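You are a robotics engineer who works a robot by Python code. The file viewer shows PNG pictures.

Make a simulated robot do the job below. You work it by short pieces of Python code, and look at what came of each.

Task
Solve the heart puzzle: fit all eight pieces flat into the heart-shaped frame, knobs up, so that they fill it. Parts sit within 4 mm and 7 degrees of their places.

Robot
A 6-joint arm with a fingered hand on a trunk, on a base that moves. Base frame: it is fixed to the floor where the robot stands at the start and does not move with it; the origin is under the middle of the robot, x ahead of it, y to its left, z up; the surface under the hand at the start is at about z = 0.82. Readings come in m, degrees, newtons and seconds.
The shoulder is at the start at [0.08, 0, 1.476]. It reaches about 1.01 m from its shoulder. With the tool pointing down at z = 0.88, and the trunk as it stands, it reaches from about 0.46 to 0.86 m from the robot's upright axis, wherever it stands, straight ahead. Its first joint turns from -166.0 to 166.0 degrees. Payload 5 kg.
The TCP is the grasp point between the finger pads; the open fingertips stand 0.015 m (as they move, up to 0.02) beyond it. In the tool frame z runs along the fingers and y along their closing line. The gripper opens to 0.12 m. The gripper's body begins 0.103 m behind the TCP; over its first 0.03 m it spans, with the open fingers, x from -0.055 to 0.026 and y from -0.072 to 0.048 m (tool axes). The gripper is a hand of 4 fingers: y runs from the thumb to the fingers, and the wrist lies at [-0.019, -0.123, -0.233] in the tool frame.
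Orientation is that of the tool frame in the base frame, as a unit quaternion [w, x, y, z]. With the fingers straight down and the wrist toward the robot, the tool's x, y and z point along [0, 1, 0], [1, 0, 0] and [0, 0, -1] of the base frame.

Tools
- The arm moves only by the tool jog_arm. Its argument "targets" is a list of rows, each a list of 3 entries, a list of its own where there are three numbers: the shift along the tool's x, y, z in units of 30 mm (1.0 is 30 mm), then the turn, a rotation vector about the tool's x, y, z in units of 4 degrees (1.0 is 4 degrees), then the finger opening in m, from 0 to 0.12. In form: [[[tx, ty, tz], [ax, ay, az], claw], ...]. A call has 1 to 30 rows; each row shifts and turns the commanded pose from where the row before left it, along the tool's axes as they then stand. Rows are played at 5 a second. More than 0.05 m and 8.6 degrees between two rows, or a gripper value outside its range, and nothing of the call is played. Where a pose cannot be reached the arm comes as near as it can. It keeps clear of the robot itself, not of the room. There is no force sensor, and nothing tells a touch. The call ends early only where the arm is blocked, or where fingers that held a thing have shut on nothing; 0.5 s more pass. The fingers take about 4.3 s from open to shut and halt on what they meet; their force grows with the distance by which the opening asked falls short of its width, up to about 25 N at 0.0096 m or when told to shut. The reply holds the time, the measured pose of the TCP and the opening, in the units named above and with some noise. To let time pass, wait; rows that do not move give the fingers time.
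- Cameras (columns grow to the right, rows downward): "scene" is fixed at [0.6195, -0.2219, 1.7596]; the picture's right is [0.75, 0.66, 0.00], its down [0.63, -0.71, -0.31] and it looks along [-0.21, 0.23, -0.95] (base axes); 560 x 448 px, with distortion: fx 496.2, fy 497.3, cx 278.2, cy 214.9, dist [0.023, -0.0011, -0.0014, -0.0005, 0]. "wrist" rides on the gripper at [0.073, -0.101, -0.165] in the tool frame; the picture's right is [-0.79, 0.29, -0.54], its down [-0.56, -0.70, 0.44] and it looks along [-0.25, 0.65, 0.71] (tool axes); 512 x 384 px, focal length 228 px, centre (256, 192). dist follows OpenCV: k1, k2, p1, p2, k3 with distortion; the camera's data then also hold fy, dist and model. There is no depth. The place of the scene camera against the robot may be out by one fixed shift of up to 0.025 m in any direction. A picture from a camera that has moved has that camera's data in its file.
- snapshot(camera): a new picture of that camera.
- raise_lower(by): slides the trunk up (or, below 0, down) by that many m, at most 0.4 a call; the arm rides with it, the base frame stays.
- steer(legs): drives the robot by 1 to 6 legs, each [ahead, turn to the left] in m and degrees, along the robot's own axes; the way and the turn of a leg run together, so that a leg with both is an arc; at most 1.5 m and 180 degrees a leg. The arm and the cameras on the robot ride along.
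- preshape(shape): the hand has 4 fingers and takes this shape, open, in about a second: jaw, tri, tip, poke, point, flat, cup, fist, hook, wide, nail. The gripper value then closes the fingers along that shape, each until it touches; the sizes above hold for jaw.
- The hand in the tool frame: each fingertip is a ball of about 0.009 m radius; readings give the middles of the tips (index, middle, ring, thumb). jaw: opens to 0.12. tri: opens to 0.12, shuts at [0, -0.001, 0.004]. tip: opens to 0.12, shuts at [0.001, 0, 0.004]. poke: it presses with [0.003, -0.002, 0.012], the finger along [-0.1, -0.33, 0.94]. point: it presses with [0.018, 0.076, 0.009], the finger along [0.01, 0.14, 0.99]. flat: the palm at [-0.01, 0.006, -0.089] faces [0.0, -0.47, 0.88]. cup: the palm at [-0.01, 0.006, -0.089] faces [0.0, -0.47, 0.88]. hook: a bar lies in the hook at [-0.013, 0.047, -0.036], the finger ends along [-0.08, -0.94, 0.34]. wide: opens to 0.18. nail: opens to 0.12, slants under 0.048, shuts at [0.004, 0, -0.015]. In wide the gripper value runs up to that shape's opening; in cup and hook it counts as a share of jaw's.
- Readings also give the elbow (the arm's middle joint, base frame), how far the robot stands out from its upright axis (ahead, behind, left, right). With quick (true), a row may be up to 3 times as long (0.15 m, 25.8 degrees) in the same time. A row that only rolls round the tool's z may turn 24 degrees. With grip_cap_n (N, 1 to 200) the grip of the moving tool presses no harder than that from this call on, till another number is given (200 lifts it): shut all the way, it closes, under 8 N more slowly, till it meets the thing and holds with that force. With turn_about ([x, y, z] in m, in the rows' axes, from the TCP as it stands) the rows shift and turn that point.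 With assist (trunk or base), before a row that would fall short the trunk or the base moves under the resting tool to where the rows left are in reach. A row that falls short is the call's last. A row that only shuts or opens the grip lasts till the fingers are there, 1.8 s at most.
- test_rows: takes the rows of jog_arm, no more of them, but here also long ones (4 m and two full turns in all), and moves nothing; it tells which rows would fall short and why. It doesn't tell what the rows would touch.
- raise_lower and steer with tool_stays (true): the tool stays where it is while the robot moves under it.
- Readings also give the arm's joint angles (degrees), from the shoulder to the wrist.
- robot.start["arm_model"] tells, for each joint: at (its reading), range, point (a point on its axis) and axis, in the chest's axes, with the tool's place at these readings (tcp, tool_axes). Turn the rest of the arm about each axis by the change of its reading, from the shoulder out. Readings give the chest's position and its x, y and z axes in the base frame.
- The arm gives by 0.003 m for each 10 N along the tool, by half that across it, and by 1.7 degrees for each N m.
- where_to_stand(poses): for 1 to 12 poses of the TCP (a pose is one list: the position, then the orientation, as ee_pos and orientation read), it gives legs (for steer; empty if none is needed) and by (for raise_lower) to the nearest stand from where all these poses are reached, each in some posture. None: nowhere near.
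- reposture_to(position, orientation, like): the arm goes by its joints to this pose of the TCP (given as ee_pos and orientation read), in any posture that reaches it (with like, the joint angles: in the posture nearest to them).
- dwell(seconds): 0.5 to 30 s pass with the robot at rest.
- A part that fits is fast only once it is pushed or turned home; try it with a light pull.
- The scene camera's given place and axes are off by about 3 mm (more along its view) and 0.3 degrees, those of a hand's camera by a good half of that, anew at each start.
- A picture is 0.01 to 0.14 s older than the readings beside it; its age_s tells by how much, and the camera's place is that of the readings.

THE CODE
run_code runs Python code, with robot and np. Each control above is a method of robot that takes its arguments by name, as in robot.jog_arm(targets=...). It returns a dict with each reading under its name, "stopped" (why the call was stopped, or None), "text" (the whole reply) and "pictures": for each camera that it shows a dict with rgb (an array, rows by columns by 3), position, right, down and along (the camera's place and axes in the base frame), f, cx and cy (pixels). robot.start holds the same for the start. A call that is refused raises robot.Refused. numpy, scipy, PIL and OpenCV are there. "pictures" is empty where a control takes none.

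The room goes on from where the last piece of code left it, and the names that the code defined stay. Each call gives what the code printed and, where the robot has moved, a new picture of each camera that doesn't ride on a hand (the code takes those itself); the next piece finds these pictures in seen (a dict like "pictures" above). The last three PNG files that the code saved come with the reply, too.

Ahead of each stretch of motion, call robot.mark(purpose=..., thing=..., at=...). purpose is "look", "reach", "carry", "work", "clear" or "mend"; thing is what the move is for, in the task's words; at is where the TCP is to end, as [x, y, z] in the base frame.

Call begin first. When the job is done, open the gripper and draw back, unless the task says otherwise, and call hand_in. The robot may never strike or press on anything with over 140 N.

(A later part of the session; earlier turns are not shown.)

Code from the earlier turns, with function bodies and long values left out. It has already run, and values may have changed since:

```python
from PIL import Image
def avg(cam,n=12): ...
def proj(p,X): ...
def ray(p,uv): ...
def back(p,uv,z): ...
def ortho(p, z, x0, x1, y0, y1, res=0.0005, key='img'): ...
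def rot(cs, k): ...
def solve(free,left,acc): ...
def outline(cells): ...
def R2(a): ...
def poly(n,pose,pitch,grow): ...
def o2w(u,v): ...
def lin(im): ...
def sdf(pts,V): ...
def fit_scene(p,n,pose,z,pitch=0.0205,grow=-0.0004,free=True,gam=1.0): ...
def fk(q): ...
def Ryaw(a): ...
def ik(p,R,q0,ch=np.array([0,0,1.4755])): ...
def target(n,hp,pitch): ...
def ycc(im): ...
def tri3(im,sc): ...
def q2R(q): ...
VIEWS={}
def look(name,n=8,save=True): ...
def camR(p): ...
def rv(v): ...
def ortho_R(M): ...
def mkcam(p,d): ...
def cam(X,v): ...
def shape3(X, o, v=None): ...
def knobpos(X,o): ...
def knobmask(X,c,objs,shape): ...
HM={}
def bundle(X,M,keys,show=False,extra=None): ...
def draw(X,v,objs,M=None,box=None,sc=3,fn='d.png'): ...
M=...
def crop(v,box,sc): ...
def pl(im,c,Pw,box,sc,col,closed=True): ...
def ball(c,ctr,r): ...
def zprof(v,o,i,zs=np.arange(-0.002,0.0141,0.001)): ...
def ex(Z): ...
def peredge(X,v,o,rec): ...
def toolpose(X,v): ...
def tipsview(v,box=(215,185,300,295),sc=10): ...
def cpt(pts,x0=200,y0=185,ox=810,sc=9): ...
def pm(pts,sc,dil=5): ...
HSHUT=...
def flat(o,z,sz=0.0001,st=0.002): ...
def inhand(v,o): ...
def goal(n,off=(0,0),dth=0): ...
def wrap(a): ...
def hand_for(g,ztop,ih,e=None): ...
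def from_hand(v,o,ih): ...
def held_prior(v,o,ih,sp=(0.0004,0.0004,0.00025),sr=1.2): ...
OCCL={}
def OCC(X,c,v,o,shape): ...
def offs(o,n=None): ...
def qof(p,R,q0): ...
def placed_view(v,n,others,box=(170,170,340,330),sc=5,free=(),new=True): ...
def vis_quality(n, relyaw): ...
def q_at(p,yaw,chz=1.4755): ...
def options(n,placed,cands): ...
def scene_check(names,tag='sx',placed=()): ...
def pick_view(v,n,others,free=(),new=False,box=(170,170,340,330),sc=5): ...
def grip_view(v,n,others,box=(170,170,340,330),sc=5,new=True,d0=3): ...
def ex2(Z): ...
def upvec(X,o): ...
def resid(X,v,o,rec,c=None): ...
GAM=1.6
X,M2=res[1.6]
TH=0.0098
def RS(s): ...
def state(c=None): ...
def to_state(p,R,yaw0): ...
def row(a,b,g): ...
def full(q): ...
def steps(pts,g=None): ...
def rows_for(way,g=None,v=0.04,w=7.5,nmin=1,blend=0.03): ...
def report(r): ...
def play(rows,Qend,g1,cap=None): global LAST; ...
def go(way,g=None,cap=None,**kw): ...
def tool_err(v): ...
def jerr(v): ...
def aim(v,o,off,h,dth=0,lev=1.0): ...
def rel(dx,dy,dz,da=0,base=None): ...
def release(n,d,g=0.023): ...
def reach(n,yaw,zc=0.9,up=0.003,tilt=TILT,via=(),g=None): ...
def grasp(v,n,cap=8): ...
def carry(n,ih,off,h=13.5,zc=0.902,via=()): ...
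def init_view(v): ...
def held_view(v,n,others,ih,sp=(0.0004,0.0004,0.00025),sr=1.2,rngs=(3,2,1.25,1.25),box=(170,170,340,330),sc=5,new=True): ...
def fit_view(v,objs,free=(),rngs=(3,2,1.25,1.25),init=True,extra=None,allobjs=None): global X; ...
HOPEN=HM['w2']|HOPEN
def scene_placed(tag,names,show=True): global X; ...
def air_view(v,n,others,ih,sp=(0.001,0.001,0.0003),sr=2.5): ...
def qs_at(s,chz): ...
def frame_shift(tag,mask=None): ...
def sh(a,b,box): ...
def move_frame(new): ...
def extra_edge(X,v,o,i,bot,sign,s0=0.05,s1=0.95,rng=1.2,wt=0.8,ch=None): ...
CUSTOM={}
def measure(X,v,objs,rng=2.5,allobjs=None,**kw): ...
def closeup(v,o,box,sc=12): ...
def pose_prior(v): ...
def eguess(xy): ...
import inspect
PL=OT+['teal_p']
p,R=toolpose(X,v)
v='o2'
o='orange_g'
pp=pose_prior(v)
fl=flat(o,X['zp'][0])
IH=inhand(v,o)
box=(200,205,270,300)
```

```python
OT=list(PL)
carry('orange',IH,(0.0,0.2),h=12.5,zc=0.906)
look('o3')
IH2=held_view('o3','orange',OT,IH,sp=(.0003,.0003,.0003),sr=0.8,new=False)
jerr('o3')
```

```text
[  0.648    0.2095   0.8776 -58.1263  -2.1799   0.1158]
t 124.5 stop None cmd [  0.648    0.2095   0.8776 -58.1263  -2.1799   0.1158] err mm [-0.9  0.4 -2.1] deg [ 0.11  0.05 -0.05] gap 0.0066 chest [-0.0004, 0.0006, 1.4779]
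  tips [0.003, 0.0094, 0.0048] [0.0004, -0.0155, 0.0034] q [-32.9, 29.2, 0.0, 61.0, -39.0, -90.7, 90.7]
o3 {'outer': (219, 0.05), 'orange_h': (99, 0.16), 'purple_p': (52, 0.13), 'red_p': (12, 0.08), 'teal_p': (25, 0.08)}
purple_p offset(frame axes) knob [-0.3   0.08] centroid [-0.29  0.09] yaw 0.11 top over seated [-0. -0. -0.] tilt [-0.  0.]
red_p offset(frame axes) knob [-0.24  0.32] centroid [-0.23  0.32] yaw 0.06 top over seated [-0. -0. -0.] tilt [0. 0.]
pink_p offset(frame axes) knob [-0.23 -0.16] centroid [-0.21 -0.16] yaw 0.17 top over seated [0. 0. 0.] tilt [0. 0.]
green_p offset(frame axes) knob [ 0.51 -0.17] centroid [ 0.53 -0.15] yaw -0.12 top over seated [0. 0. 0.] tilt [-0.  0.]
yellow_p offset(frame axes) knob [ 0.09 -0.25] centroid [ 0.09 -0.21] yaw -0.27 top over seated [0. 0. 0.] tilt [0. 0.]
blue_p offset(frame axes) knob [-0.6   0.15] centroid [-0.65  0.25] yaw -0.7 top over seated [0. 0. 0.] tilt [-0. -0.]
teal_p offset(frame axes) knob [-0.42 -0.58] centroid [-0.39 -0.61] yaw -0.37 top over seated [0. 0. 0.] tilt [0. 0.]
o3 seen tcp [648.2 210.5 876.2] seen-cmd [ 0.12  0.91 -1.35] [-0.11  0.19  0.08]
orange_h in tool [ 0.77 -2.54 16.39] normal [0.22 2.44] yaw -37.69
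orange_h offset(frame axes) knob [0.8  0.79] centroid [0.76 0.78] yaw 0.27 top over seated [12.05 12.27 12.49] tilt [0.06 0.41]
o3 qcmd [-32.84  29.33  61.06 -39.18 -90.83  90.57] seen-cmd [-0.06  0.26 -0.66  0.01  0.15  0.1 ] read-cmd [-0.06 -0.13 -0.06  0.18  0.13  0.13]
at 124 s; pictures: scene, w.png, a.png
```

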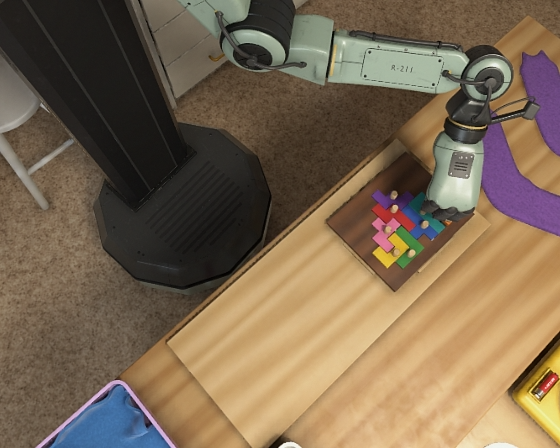

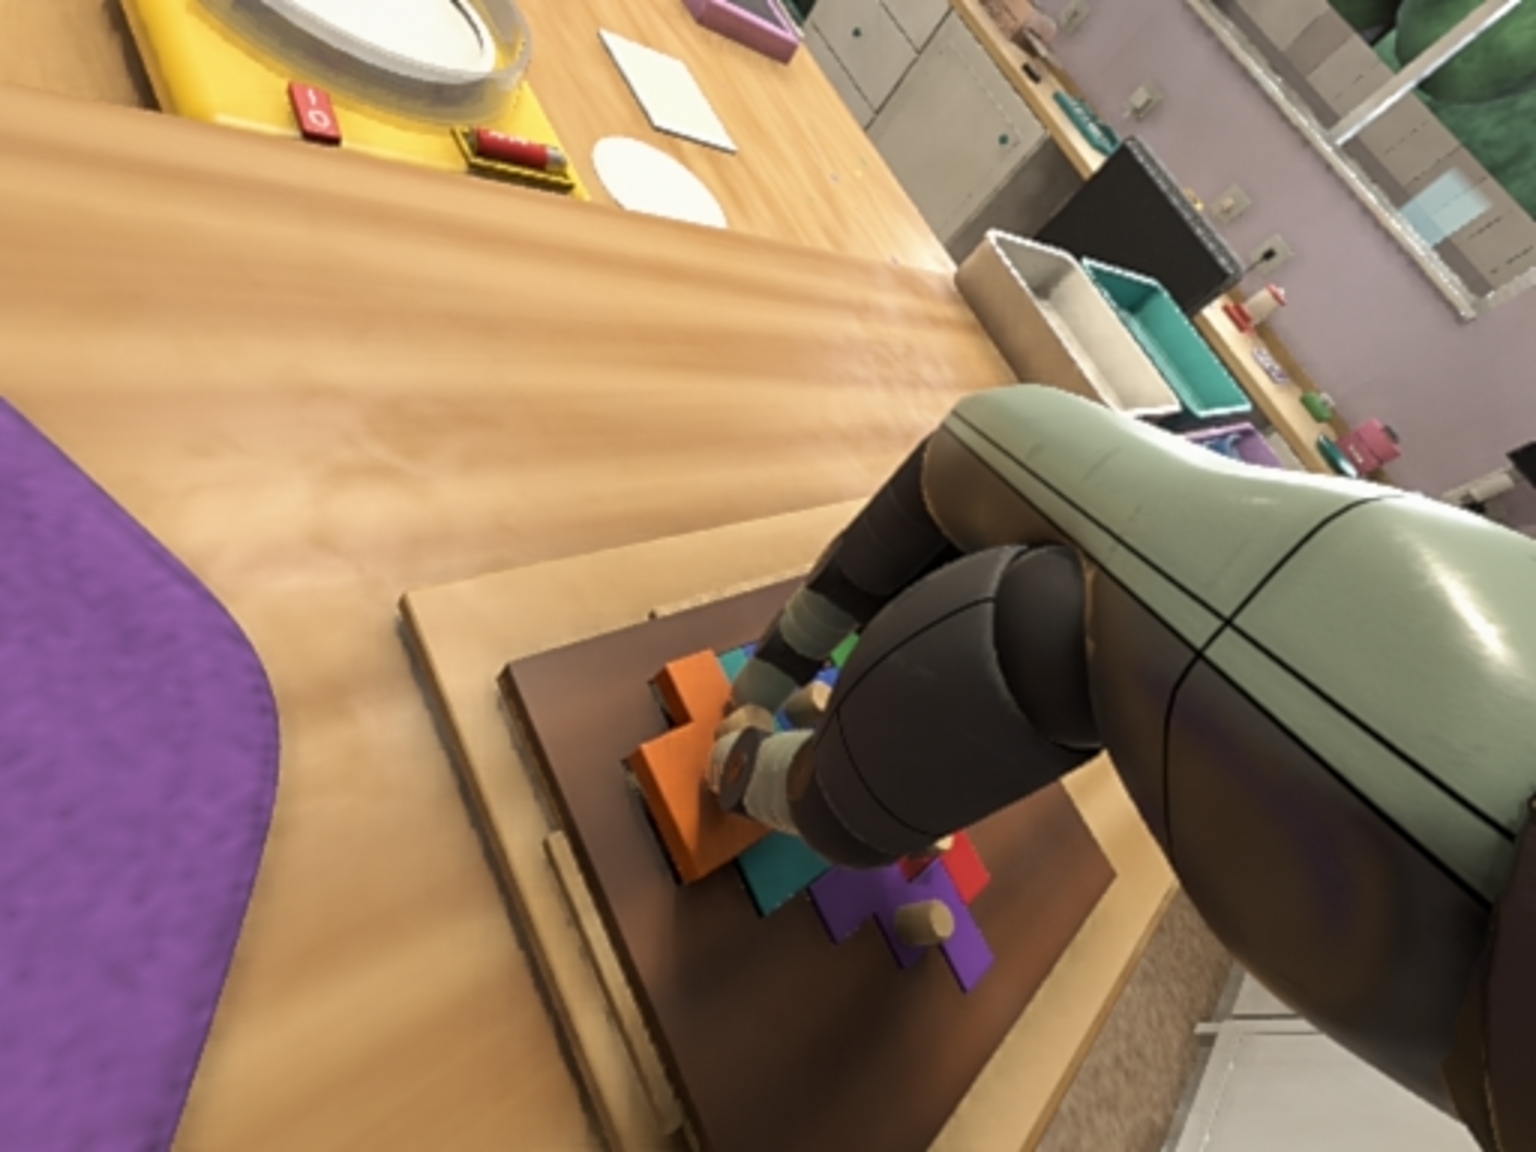

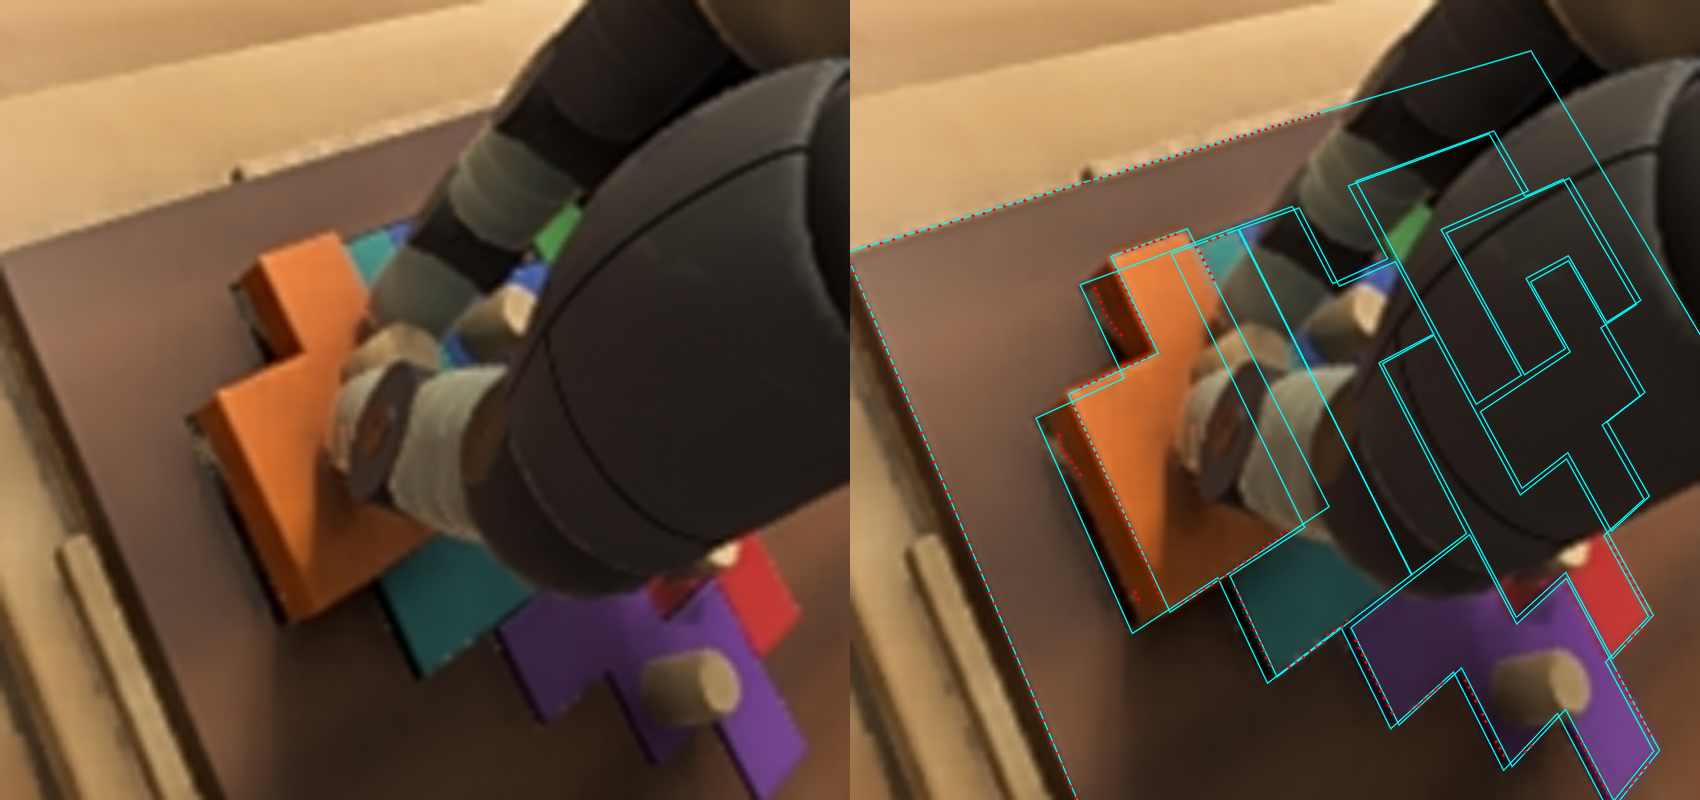

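```python
v='o3'
for o in ['orange_h','outer','teal_p','purple_p']: peredge(X,v,o,M[v][o])
keep=X['orange_h'].copy(); from_hand(v,'orange_h',IH); offs('orange_h'); X['orange_h']=keep
box=(200,205,270,305)
a=crop(v,box,11); a=(255*(a/255.)**0.7).astype(np.uint8); b=a.copy(); c=cam(X,v); V=shape3(X,'orange_h')
pl(b,c,V,box,11,(0,255,255)); pl(b,c,V-upvec(X,'orange_h')*TH,box,11,(255,0,255)); pl(b,c,shape3(X,'heart'),box,11,(0,255,0))
Image.fromarray(np.hstack([a,b])).save('b.png')
print(X['outer'],X['rho'],X['bias'])
```

```text
orange_h 0 17 side -1.4 grad -20 res 0.14 sd 0.24
   orange_h 1 7 side -6.0 grad -25 res -0.29 sd 0.19
   orange_h 2 8 side -2.1 grad -43 res 0.02 sd 0.07
   orange_h 3 11 side 5.9 grad -62 res -0.18 sd 0.03
   orange_h 4 10 side -1.1 grad -61 res -0.38 sd 0.08
   orange_h 5 29 side 5.8 grad -41 res 0.01 sd 0.13
   orange_h 103 8 side 5.5 grad 13 res 0.04 sd 0.29
   orange_h 105 9 side 5.4 grad 14 res 0.53 sd 0.51
   outer 0 20 side -4.3 grad 60 res 0.01 sd 0.05
   outer 1 52 side -1.9 grad 53 res -0.05 sd 0.07
   outer 2 75 side 3.5 grad -32 res 0.02 sd 0.07
   outer 3 72 side -4.0 grad 51 res -0.01 sd 0.07
   teal_p 0 3 side -1.0 grad -32 res -0.04 sd 0.02
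   teal_p 3 12 side 3.5 grad -25 res 0.03 sd 0.08
   teal_p 4 10 side -1.4 grad -19 res -0.01 sd 0.24
   purple_p 0 10 side -6.4 grad 0 res -0.32 sd 0.03
   purple_p 4 11 side 3.7 grad -20 res -0.04 sd 0.04
   purple_p 5 6 side -3.4 grad 0 res -0.05 sd 0.02
   purple_p 6 9 side 3.8 grad -14 res -0.24 sd 0.07
   purple_p 7 2 side -4.4 grad 0 res -0.30 sd 0.05
   purple_p 8 9 side 3.9 grad -37 res -0.08 sd 0.04
   purple_p 9 5 side -5.1 grad 0 res -0.26 sd 0.00
orange_h offset(frame axes) knob [0.6  0.62] centroid [0.58 0.62] yaw 0.08 top over seated [12.23 12.34 12.45] tilt [-0.11  0.19]
[0.08990808 0.11005137] [0.00110309 0.00028512] [ 0.03912969 -0.11533619]
at 124 s; pictures: b.png
```

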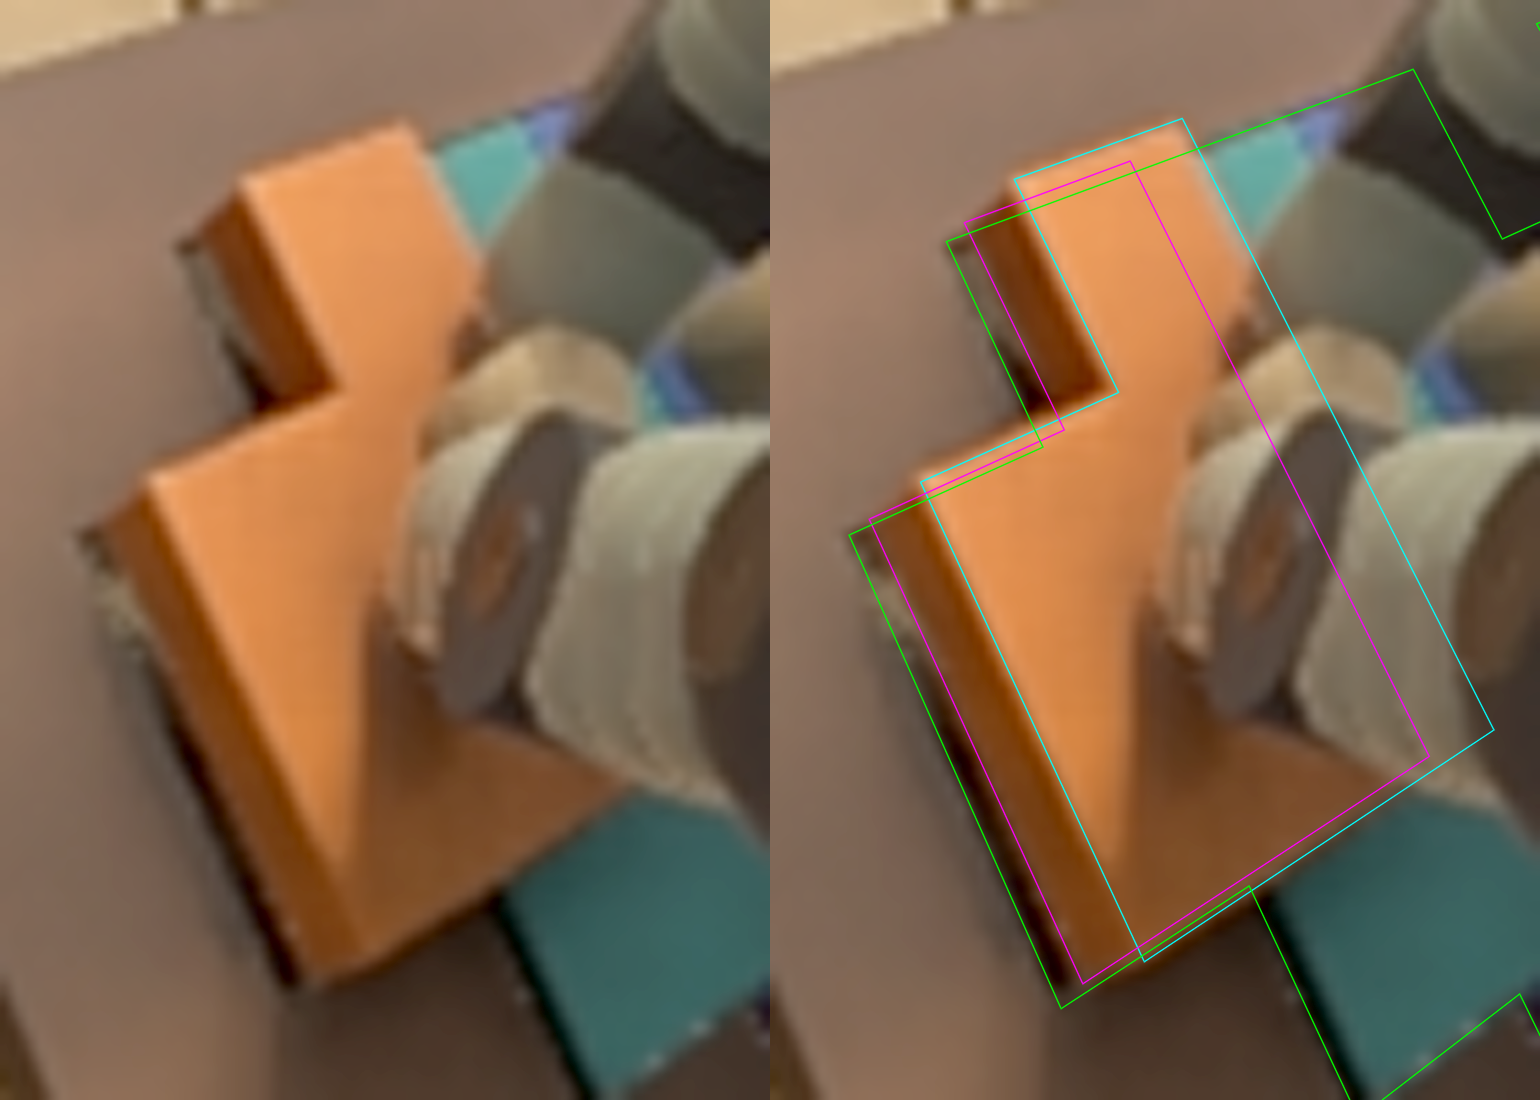

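```python
rows,q=steps([rel(-0.7,-1.15,-1.5,-0.15),rel(-0.7,-1.15,-3.6,-0.15)])
play(rows,q,0.0)
IH3=held_view('o4','orange',OT,IH,sp=(.0003,.0003,.0003),sr=0.8)
jerr('o4'); keep=X['orange_h'].copy(); from_hand('o4','orange_h',IH); offs('orange_h'); X['orange_h']=keep
def cu(v,box=(200,205,270,305),o='orange_h'):
    a=crop(v,box,11); a=(255*(a/255.)**0.7).astype(np.uint8); b=a.copy(); c=cam(X,v); V=shape3(X,o)
    pl(b,c,V,box,11,(0,255,255)); pl(b,c,V-upvec(X,o)*TH,box,11,(255,0,255)); pl(b,c,shape3(X,'heart'),box,11,(0,255,0))
    Image.fromarray(np.hstack([a,b])).save('a.png')
cu('o4')
```

```text
t 125.2 stop None cmd [  0.6472   0.2085   0.874  -58.2763  -2.1799   0.1158] err mm [-1.2  0.4 -1.9] deg [ 0.08  0.16 -0.4 ] gap 0.0067 chest [-0.0004, 0.0004, 1.4779]
  tips [0.003, 0.0094, 0.0048] [0.0025, -0.0165, 0.0034] q [-32.9, 29.3, 0.0, 60.2, -39.0, -90.5, 91.6]
o4 {'outer': (220, 0.04), 'orange_h': (82, 0.17), 'purple_p': (53, 0.1), 'red_p': (12, 0.08), 'teal_p': (25, 0.08)}
purple_p offset(frame axes) knob [-0.32  0.14] centroid [-0.31  0.14] yaw 0.11 top over seated [-0. -0. -0.] tilt [-0.  0.]
red_p offset(frame axes) knob [-0.24  0.32] centroid [-0.24  0.33] yaw 0.05 top over seated [-0. -0. -0.] tilt [0. 0.]
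pink_p offset(frame axes) knob [-0.23 -0.16] centroid [-0.21 -0.16] yaw 0.17 top over seated [0. 0. 0.] tilt [0. 0.]
green_p offset(frame axes) knob [ 0.51 -0.17] centroid [ 0.53 -0.15] yaw -0.12 top over seated [0. 0. 0.] tilt [-0. -0.]
yellow_p offset(frame axes) knob [ 0.09 -0.25] centroid [ 0.09 -0.21] yaw -0.27 top over seated [0. 0. 0.] tilt [ 0. -0.]
blue_p offset(frame axes) knob [-0.6   0.15] centroid [-0.65  0.25] yaw -0.7 top over seated [0. 0. 0.] tilt [ 0. -0.]
teal_p offset(frame axes) knob [-0.41 -0.59] centroid [-0.38 -0.61] yaw -0.36 top over seated [0. 0. 0.] tilt [0. 0.]
o4 seen tcp [647.2 209.7 872.4] seen-cmd [ 0.01  1.24 -1.57] [-0.13  0.1  -0.24]
orange_h in tool [ 1.01 -2.6  16.52] normal [-0.35  1.28] yaw -39.47
orange_h offset(frame axes) knob [0.36 0.05] centroid [0.64 0.18] yaw -1.99 top over seated [7.6  8.32 8.84] tilt [-0.65 -0.77]
o4 qcmd [-32.8   29.23  60.62 -39.18 -90.48  91.  ] seen-cmd [-0.13  0.38 -0.91 -0.05  0.07  0.53] read-cmd [-0.1   0.07 -0.42  0.18 -0.02  0.6 ]
orange_h offset(frame axes) knob [-0.19 -0.21] centroid [-0.14 -0.18] yaw -0.39 top over seated [8.45 8.53 8.59] tilt [-0.13  0.1 ]
at 125 s; pictures: scene, a.png
```

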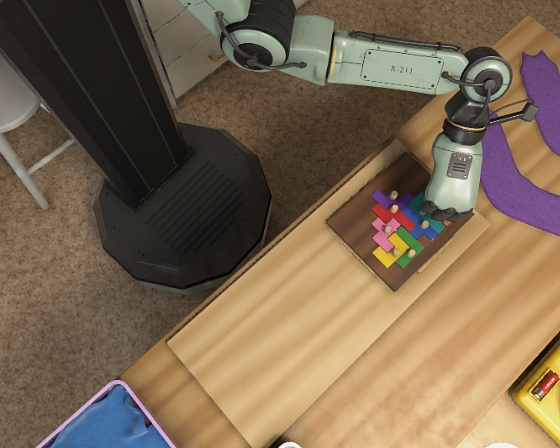

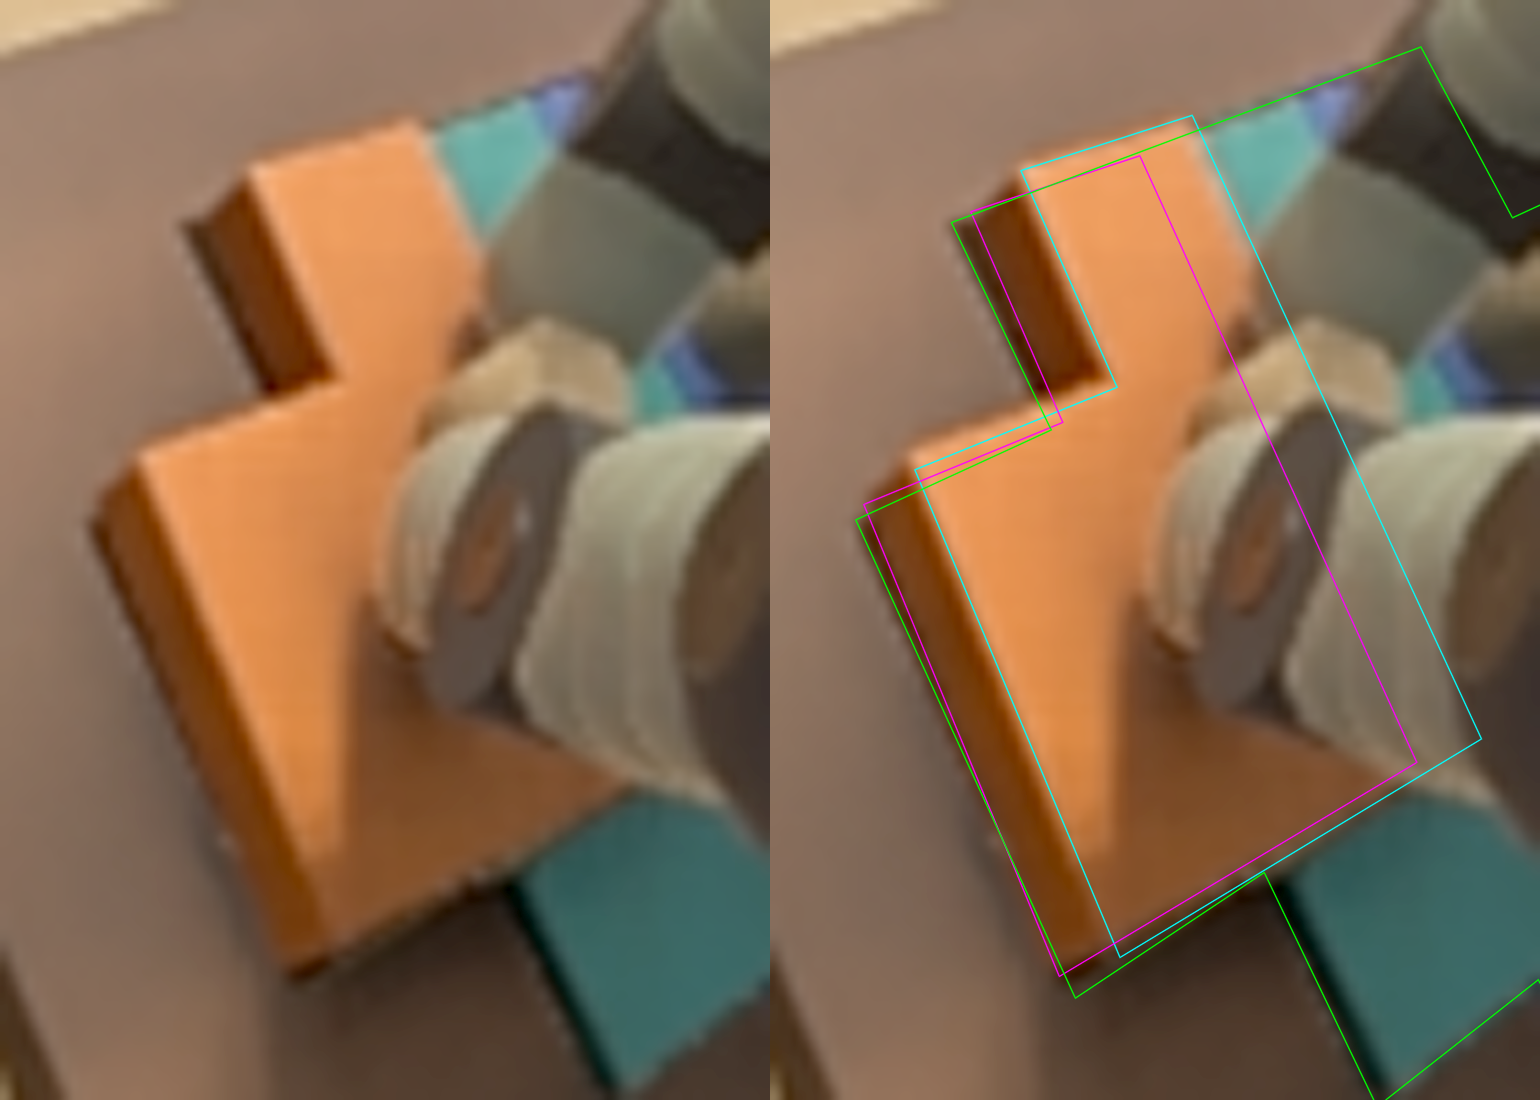

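```python
def ih_turn(ih,dyaw,dp=(0,0,0)): return (ih[0]+np.array(dp)/1000, ih[1]@rv([0,0,np.radians(dyaw)]))
ih=ih_turn(IH2,-2.8,(0.5,0,0))
IH3=held_view('o4','orange',OT,ih,sp=(.0005,.0004,.0003),sr=1.0,new=False)
peredge(X,'o4','orange_h',M['o4']['orange_h'])
IH3b=held_view('o5','orange',OT,IH3,sp=(.0005,.0004,.0003),sr=1.0)
print(VIEWS['o5']['read'])
cu('o5')
Image.fromarray(np.hstack([crop(v,(225,215,285,285),10) for v in ['o3','o4','o5']])).save('b.png')
```

```text
o4 {'outer': (220, 0.04), 'orange_h': (82, 0.15), 'purple_p': (51, 0.09), 'red_p': (12, 0.08), 'teal_p': (25, 0.07)}
purple_p offset(frame axes) knob [-0.34  0.17] centroid [-0.33  0.18] yaw 0.1 top over seated [-0. -0. -0.] tilt [-0.  0.]
red_p offset(frame axes) knob [-0.25  0.32] centroid [-0.24  0.33] yaw 0.04 top over seated [-0. -0. -0.] tilt [0. 0.]
pink_p offset(frame axes) knob [-0.23 -0.16] centroid [-0.21 -0.16] yaw 0.17 top over seated [0. 0. 0.] tilt [0. 0.]
green_p offset(frame axes) knob [ 0.51 -0.17] centroid [ 0.53 -0.15] yaw -0.12 top over seated [0. 0. 0.] tilt [ 0. -0.]
yellow_p offset(frame axes) knob [ 0.09 -0.25] centroid [ 0.09 -0.21] yaw -0.27 top over seated [0. 0. 0.] tilt [0. 0.]
blue_p offset(frame axes) knob [-0.6   0.15] centroid [-0.65  0.25] yaw -0.7 top over seated [0. 0. 0.] tilt [-0.  0.]
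teal_p offset(frame axes) knob [-0.4  -0.59] centroid [-0.38 -0.61] yaw -0.36 top over seated [-0. -0. -0.] tilt [0. 0.]
o4 seen tcp [647.2 209.7 872.4] seen-cmd [ 0.    1.24 -1.57] [-0.13  0.09 -0.24]
orange_h in tool [ 1.36 -2.58 16.42] normal [0.66 2.76] yaw -41.12
orange_h offset(frame axes) knob [0.36 0.35] centroid [0.88 0.59] yaw -3.63 top over seated [7.97 8.42 8.87] tilt [0.09 0.85]
   orange_h 0 18 side -0.7 grad -18 res -0.29 sd 0.54
   orange_h 1 6 side -6.0 grad -23 res -0.20 sd 0.08
   orange_h 2 8 side -2.6 grad -41 res 0.07 sd 0.07
   orange_h 3 11 side 5.8 grad -66 res -0.16 sd 0.04
   orange_h 4 10 side -1.7 grad -59 res -0.31 sd 0.08
   orange_h 5 29 side 5.7 grad -48 res 0.02 sd 0.13
o5 {'outer': (220, 0.04), 'orange_h': (82, 0.13), 'purple_p': (51, 0.07), 'red_p': (12, 0.09), 'teal_p': (25, 0.07)}
purple_p offset(frame axes) knob [-0.36  0.2 ] centroid [-0.35  0.2 ] yaw 0.09 top over seated [-0. -0. -0.] tilt [-0.  0.]
red_p offset(frame axes) knob [-0.26  0.33] centroid [-0.25  0.33] yaw 0.03 top over seated [-0. -0. -0.] tilt [0. 0.]
pink_p offset(frame axes) knob [-0.23 -0.16] centroid [-0.21 -0.16] yaw 0.17 top over seated [0. 0. 0.] tilt [0. 0.]
green_p offset(frame axes) knob [ 0.51 -0.17] centroid [ 0.53 -0.15] yaw -0.12 top over seated [0. 0. 0.] tilt [ 0. -0.]
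yellow_p offset(frame axes) knob [ 0.09 -0.25] centroid [ 0.09 -0.21] yaw -0.27 top over seated [0. 0. 0.] tilt [0. 0.]
blue_p offset(frame axes) knob [-0.6   0.15] centroid [-0.65  0.25] yaw -0.7 top over seated [0. 0. 0.] tilt [0. 0.]
teal_p offset(frame axes) knob [-0.4  -0.59] centroid [-0.37 -0.61] yaw -0.37 top over seated [-0. -0. -0.] tilt [-0. -0.]
o5 seen tcp [647.2 209.7 872.4] seen-cmd [ 0.    1.24 -1.57] [-0.14  0.08 -0.24]
orange_h in tool [ 1.38 -2.54 16.41] normal [1.02 2.99] yaw -41.36
orange_h offset(frame axes) knob [0.32 0.33] centroid [0.87 0.58] yaw -3.88 top over seated [7.74 8.42 9.1 ] tilt [0.08 1.28]
{'stopped': None, 'text': "clock: 125.2\nee_pos: [0.646, 0.2089, 0.8721]\norientation: [0.017, 0.963, 0.27, 0.005]\nfinger_gap: 0.0067\nshape: tip\nfingertips: [[0.003, 0.0094, 0.0048], [-0.0111, -0.0031, -0.0688], [-0.0325, -0.0048, -0.0767], [0.0025, -0.0165, 0.0034]]\njoint angles: [-32.9, 29.3, 0.0, 60.2, -39.0, -90.5, 91.6]\nelbow: [0.2762, 0.1276, 1.1426]\njoints allow a turn about the tool's z of: [30.0, -180.0]\ntrunk travel left (down, up): [-0.755, 0.085]\nrobot x, y, heading: [0.0001, -0.0027, -0.0]\nstands out: [0.692, 0.296, 0.378, 0.338]\nchest position: [-0.0004, 0.0004, 1.4779]\nchest axes: [[1.0, 0.0, -0.0001], [0.0, 1.0, -0.0001], [0.0001, 0.0001, 1.0]]", 'clock': 125.2, 'ee_pos': [0.646, 0.2089, 0.8721], 'orientation': [0.017, 0.963, 0.27, 0.005], 'finger_gap': 0.0067, 'shape': 'tip', 'fingertips': [[0.003, 0.0094, 0.0048], [-0.0111, -0.0031, -0.0688], [-0.0325, -0.0048, -0.0767], [0.0025, -0.0165, 0.0034]], 'joint angles': [-32.9, 29.3, 0.0, 60.2, -39.0, -90.5, 91.6], 'elbow': [0.2762, 0.1276, 1.1426], "joints allow a turn about the tool's z of": [30.0, -180.0], 'trunk travel left (down, up)': [-0.755, 0.085], 'robot x, y, heading':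 [0.0001, -0.0027, -0.0], 'stands out': [0.692, 0.296, 0.378, 0.338], 'chest position': [-0.0004, 0.0004, 1.4779], 'chest axes': [[1.0, 0.0, -0.0001], [0.0, 1.0, -0.0001], [0.0001, 0.0001, 1.0]]}
at 125 s; pictures: a.png, b.png
```

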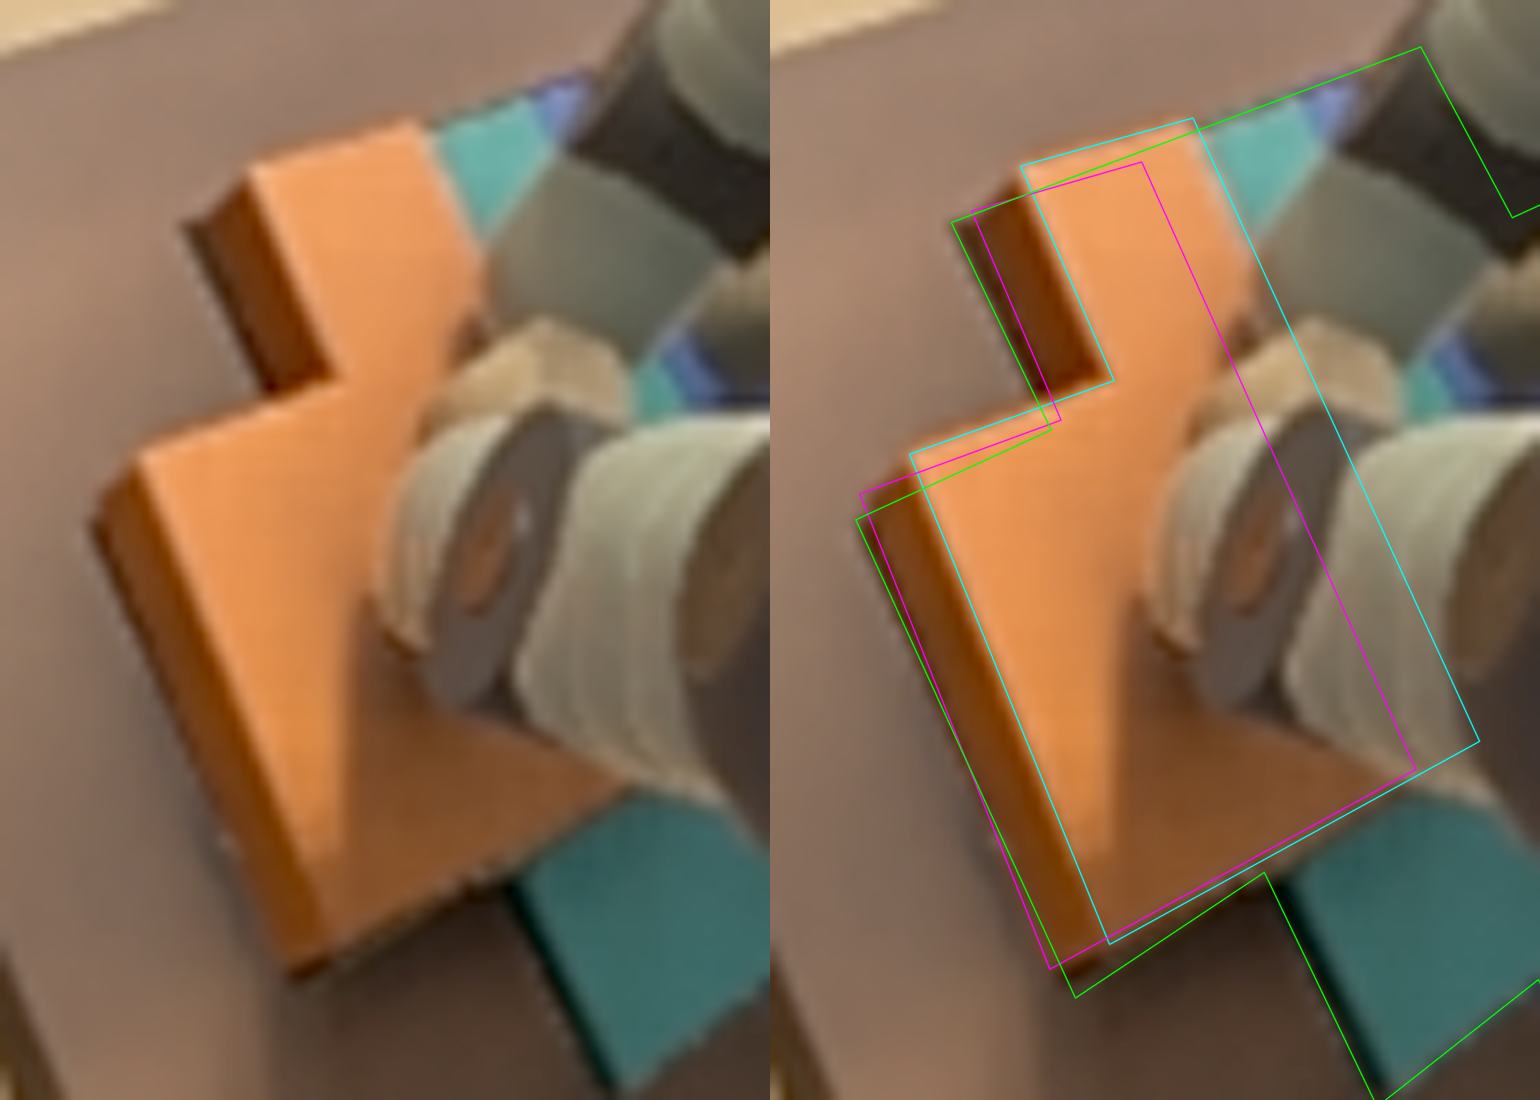

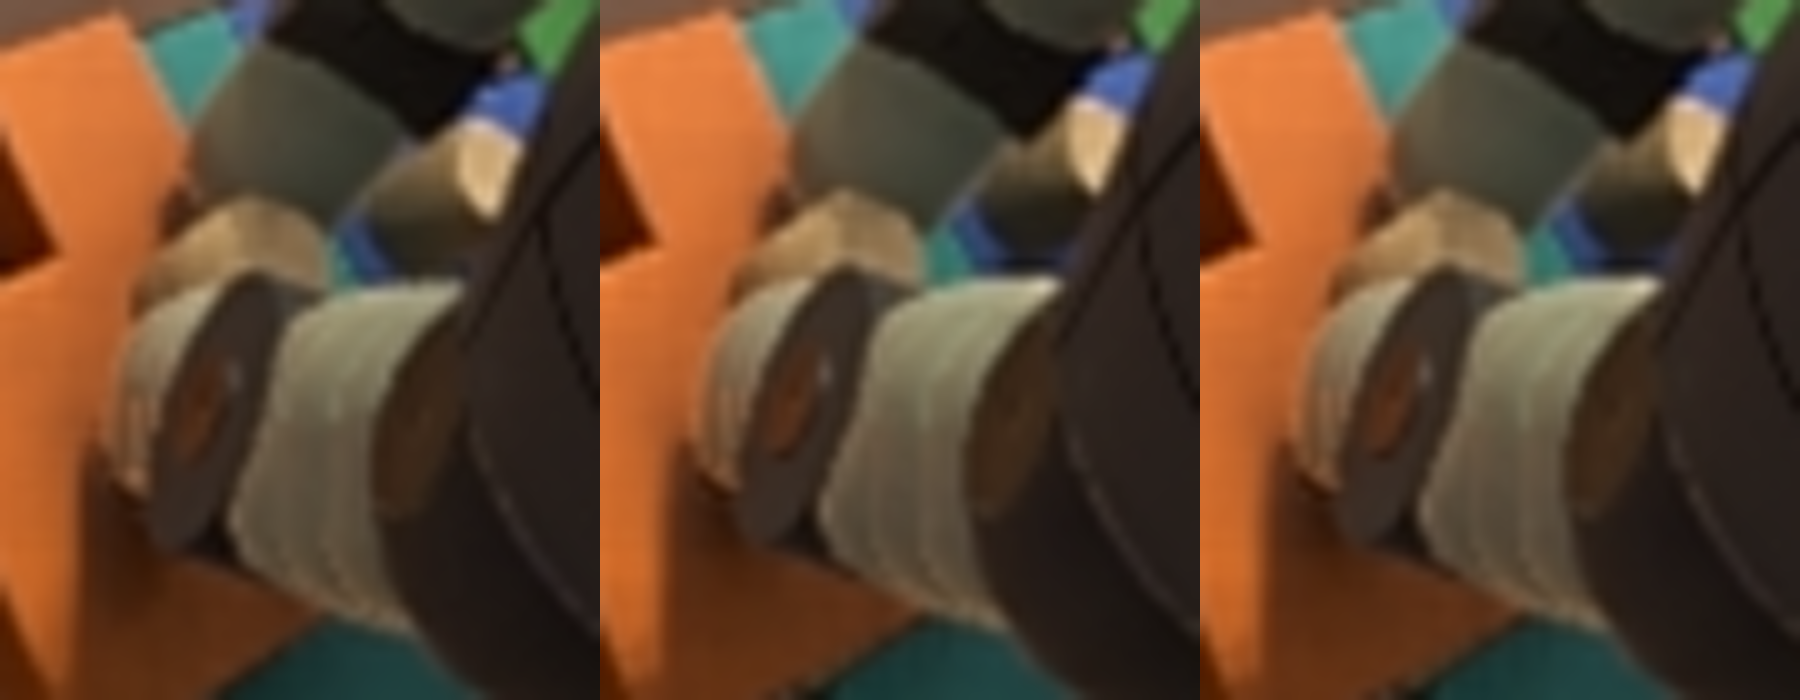

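```python
from_hand('o5','orange_h',IH3); offs('orange_h')
s=aim('o5','orange_h',(-0.05,-0.5),8.5,lev=0); print(np.round((s-state())*[1000,1000,1000,1,1,1],2))
rows,q=steps([(state()+s)/2,s]); play(rows,q,0.0)
CUSTOM['orange_h']=[dict(i=0,bot=0,sign=-1,ch=0,wt=0.7,s0=0.08,s1=0.7)]
IH4=held_view('o6','orange',OT,IH3,sp=(.0004,.0003,.0002),sr=0.8)
peredge(X,'o6','orange_h',M['o6']['orange_h']); jerr('o6'); cu('o6')
```

```text
orange_h offset(frame axes) knob [0.36 0.35] centroid [0.87 0.59] yaw -3.64 top over seated [7.97 8.41 8.86] tilt [0.08 0.85]
[-0.35 -0.82  0.08  3.63  0.04  0.03]
t 125.9 stop None cmd [  0.6469   0.2077   0.8741 -54.6414  -2.1378   0.15  ] err mm [-2.  -0.1 -3.1] deg [ 0.09  0.25 -0.2 ] gap 0.0074 chest [-0.0005, 0.0004, 1.4779]
  tips [0.003, 0.0094, 0.0048] [0.0025, -0.0165, 0.0034] q [-32.6, 27.6, 0.0, 63.1, -39.0, -88.9, 87.6]
o6 {'outer': (218, 0.05), 'orange_h': (80, 0.12), 'purple_p': (56, 0.08), 'red_p': (14, 0.11), 'pink_p': (4, 0.19), 'teal_p': (26, 0.1)}
purple_p offset(frame axes) knob [-0.37  0.24] centroid [-0.36  0.25] yaw 0.1 top over seated [-0. -0. -0.] tilt [-0.  0.]
red_p offset(frame axes) knob [-0.26  0.33] centroid [-0.26  0.33] yaw 0.02 top over seated [-0. -0. -0.] tilt [ 0. -0.]
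pink_p offset(frame axes) knob [-0.22 -0.16] centroid [-0.2  -0.16] yaw 0.17 top over seated [-0. -0. -0.] tilt [-0. -0.]
green_p offset(frame axes) knob [ 0.51 -0.17] centroid [ 0.53 -0.15] yaw -0.12 top over seated [0. 0. 0.] tilt [ 0. -0.]
yellow_p offset(frame axes) knob [ 0.09 -0.25] centroid [ 0.09 -0.21] yaw -0.27 top over seated [0. 0. 0.] tilt [0. 0.]
blue_p offset(frame axes) knob [-0.6   0.15] centroid [-0.65  0.25] yaw -0.7 top over seated [0. 0. 0.] tilt [-0.  0.]
teal_p offset(frame axes) knob [-0.39 -0.58] centroid [-0.37 -0.61] yaw -0.39 top over seated [-0. -0. -0.] tilt [-0. -0.]
o6 seen tcp [646.4 207.9 871.9] seen-cmd [-0.45  0.26 -2.2 ] [-0.26  0.26 -0.07]
orange_h in tool [ 1.44 -2.57 16.4 ] normal [0.59 2.59] yaw -41.32
orange_h offset(frame axes) knob [-0.39 -1.56] centroid [-0.39 -1.56] yaw -0.03 top over seated [7.39 7.88 8.36] tilt [-0.15  0.89]
   orange_h 0 16 side 3.0 grad -30 res -0.08 sd 0.19
   orange_h 1 6 side -5.9 grad -24 res -0.17 sd 0.09
   orange_h 2 8 side -2.6 grad -43 res 0.00 sd 0.09
   orange_h 3 11 side 5.8 grad -69 res -0.10 sd 0.04
   orange_h 4 10 side -1.7 grad -65 res -0.41 sd 0.08
   orange_h 5 29 side 5.7 grad -49 res 0.01 sd 0.10
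o6 qcmd [-32.59  27.56  63.44 -39.09 -88.92  87.31] seen-cmd [-0.08  0.29 -0.85 -0.08  0.06  0.24] read-cmd [-0.01  0.04 -0.34  0.09  0.02  0.29]
at 126 s; pictures: scene, a.png
```

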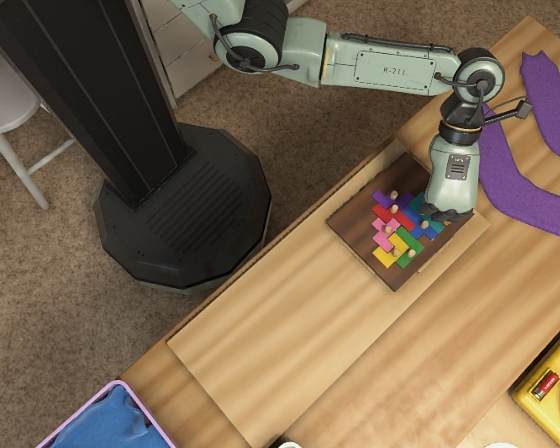

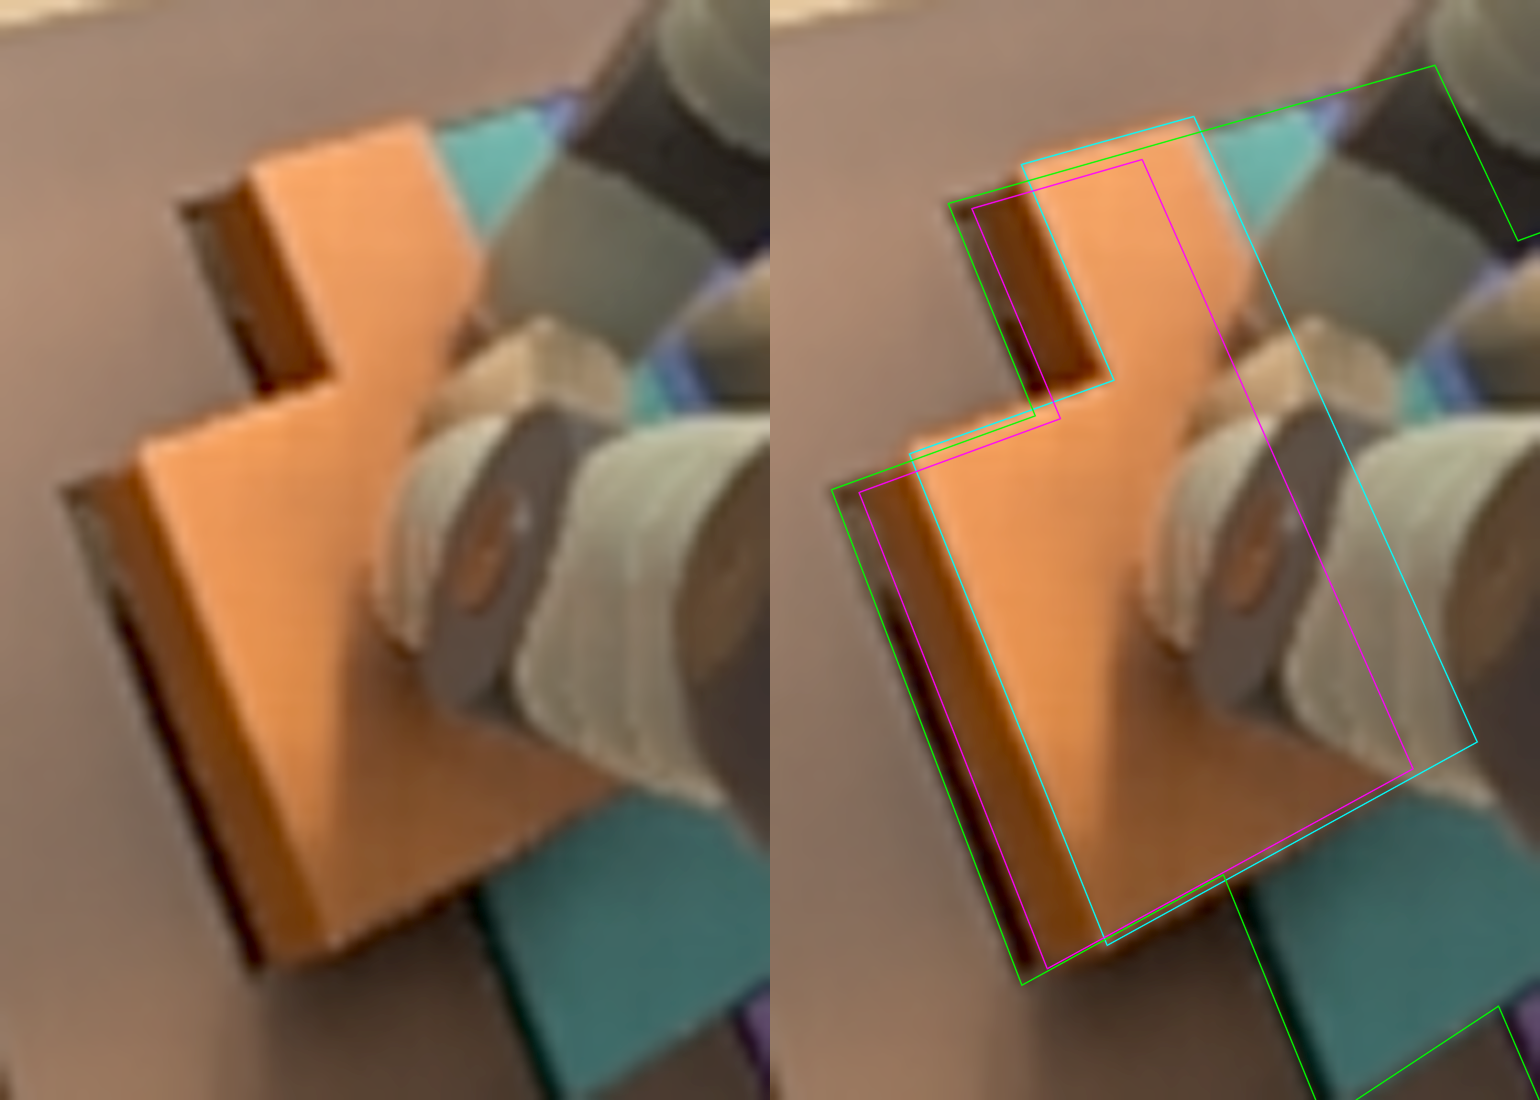

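```python
rows,q=steps([rel(0.4,0.65,0.0),rel(0.4,0.65,-2.5)])
play(rows,q,0.0)
IH5=held_view('o7','orange',OT,IH4,sp=(.0004,.0003,.0002),sr=0.8)
jerr('o7'); cu('o7')
```

```text
t 126.8 stop None cmd [  0.6473   0.2083   0.8716 -54.6414  -2.1378   0.15  ] err mm [ 0.1  0.2 -2.6] deg [ 0.01  0.11 -0.34] gap 0.0077 chest [-0.0004, 0.0004, 1.4779]
  tips [0.003, 0.0094, 0.0048] [0.0025, -0.0165, 0.0034] q [-32.6, 27.7, 0.0, 62.4, -39.0, -88.5, 88.1]
o7 {'outer': (216, 0.04), 'orange_h': (80, 0.12), 'purple_p': (60, 0.05), 'red_p': (14, 0.11), 'pink_p': (5, 0.14), 'teal_p': (27, 0.12)}
purple_p offset(frame axes) knob [-0.38  0.27] centroid [-0.37  0.28] yaw 0.11 top over seated [-0. -0. -0.] tilt [-0.  0.]
red_p offset(frame axes) knob [-0.27  0.33] centroid [-0.27  0.34] yaw 0.01 top over seated [-0. -0. -0.] tilt [ 0. -0.]
pink_p offset(frame axes) knob [-0.21 -0.16] centroid [-0.19 -0.16] yaw 0.17 top over seated [-0. -0. -0.] tilt [ 0. -0.]
green_p offset(frame axes) knob [ 0.51 -0.17] centroid [ 0.53 -0.15] yaw -0.12 top over seated [0. 0. 0.] tilt [-0. -0.]
yellow_p offset(frame axes) knob [ 0.09 -0.25] centroid [ 0.09 -0.21] yaw -0.27 top over seated [0. 0. 0.] tilt [0. 0.]
blue_p offset(frame axes) knob [-0.6   0.15] centroid [-0.65  0.25] yaw -0.7 top over seated [0. 0. 0.] tilt [-0.  0.]
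teal_p offset(frame axes) knob [-0.39 -0.58] centroid [-0.36 -0.61] yaw -0.42 top over seated [-0. -0. -0.] tilt [-0. -0.]
o7 seen tcp [647.2 208.6 869.6] seen-cmd [-0.14  0.33 -1.97] [-0.24  0.12 -0.12]
orange_h in tool [ 1.26 -2.79 16.39] normal [0.95 2.8 ] yaw -41.41
orange_h offset(frame axes) knob [ 0.03 -0.76] centroid [ 0.05 -0.74] yaw -0.17 top over seated [4.97 5.61 6.24] tilt [-0.16  1.16]
o7 qcmd [-32.62  27.73  62.73 -39.09 -88.52  87.67] seen-cmd [-0.1   0.27 -0.82 -0.15  0.11  0.37] read-cmd [ 0.02 -0.03 -0.33  0.09  0.02  0.43]
at 127 s; pictures: scene, a.png
```

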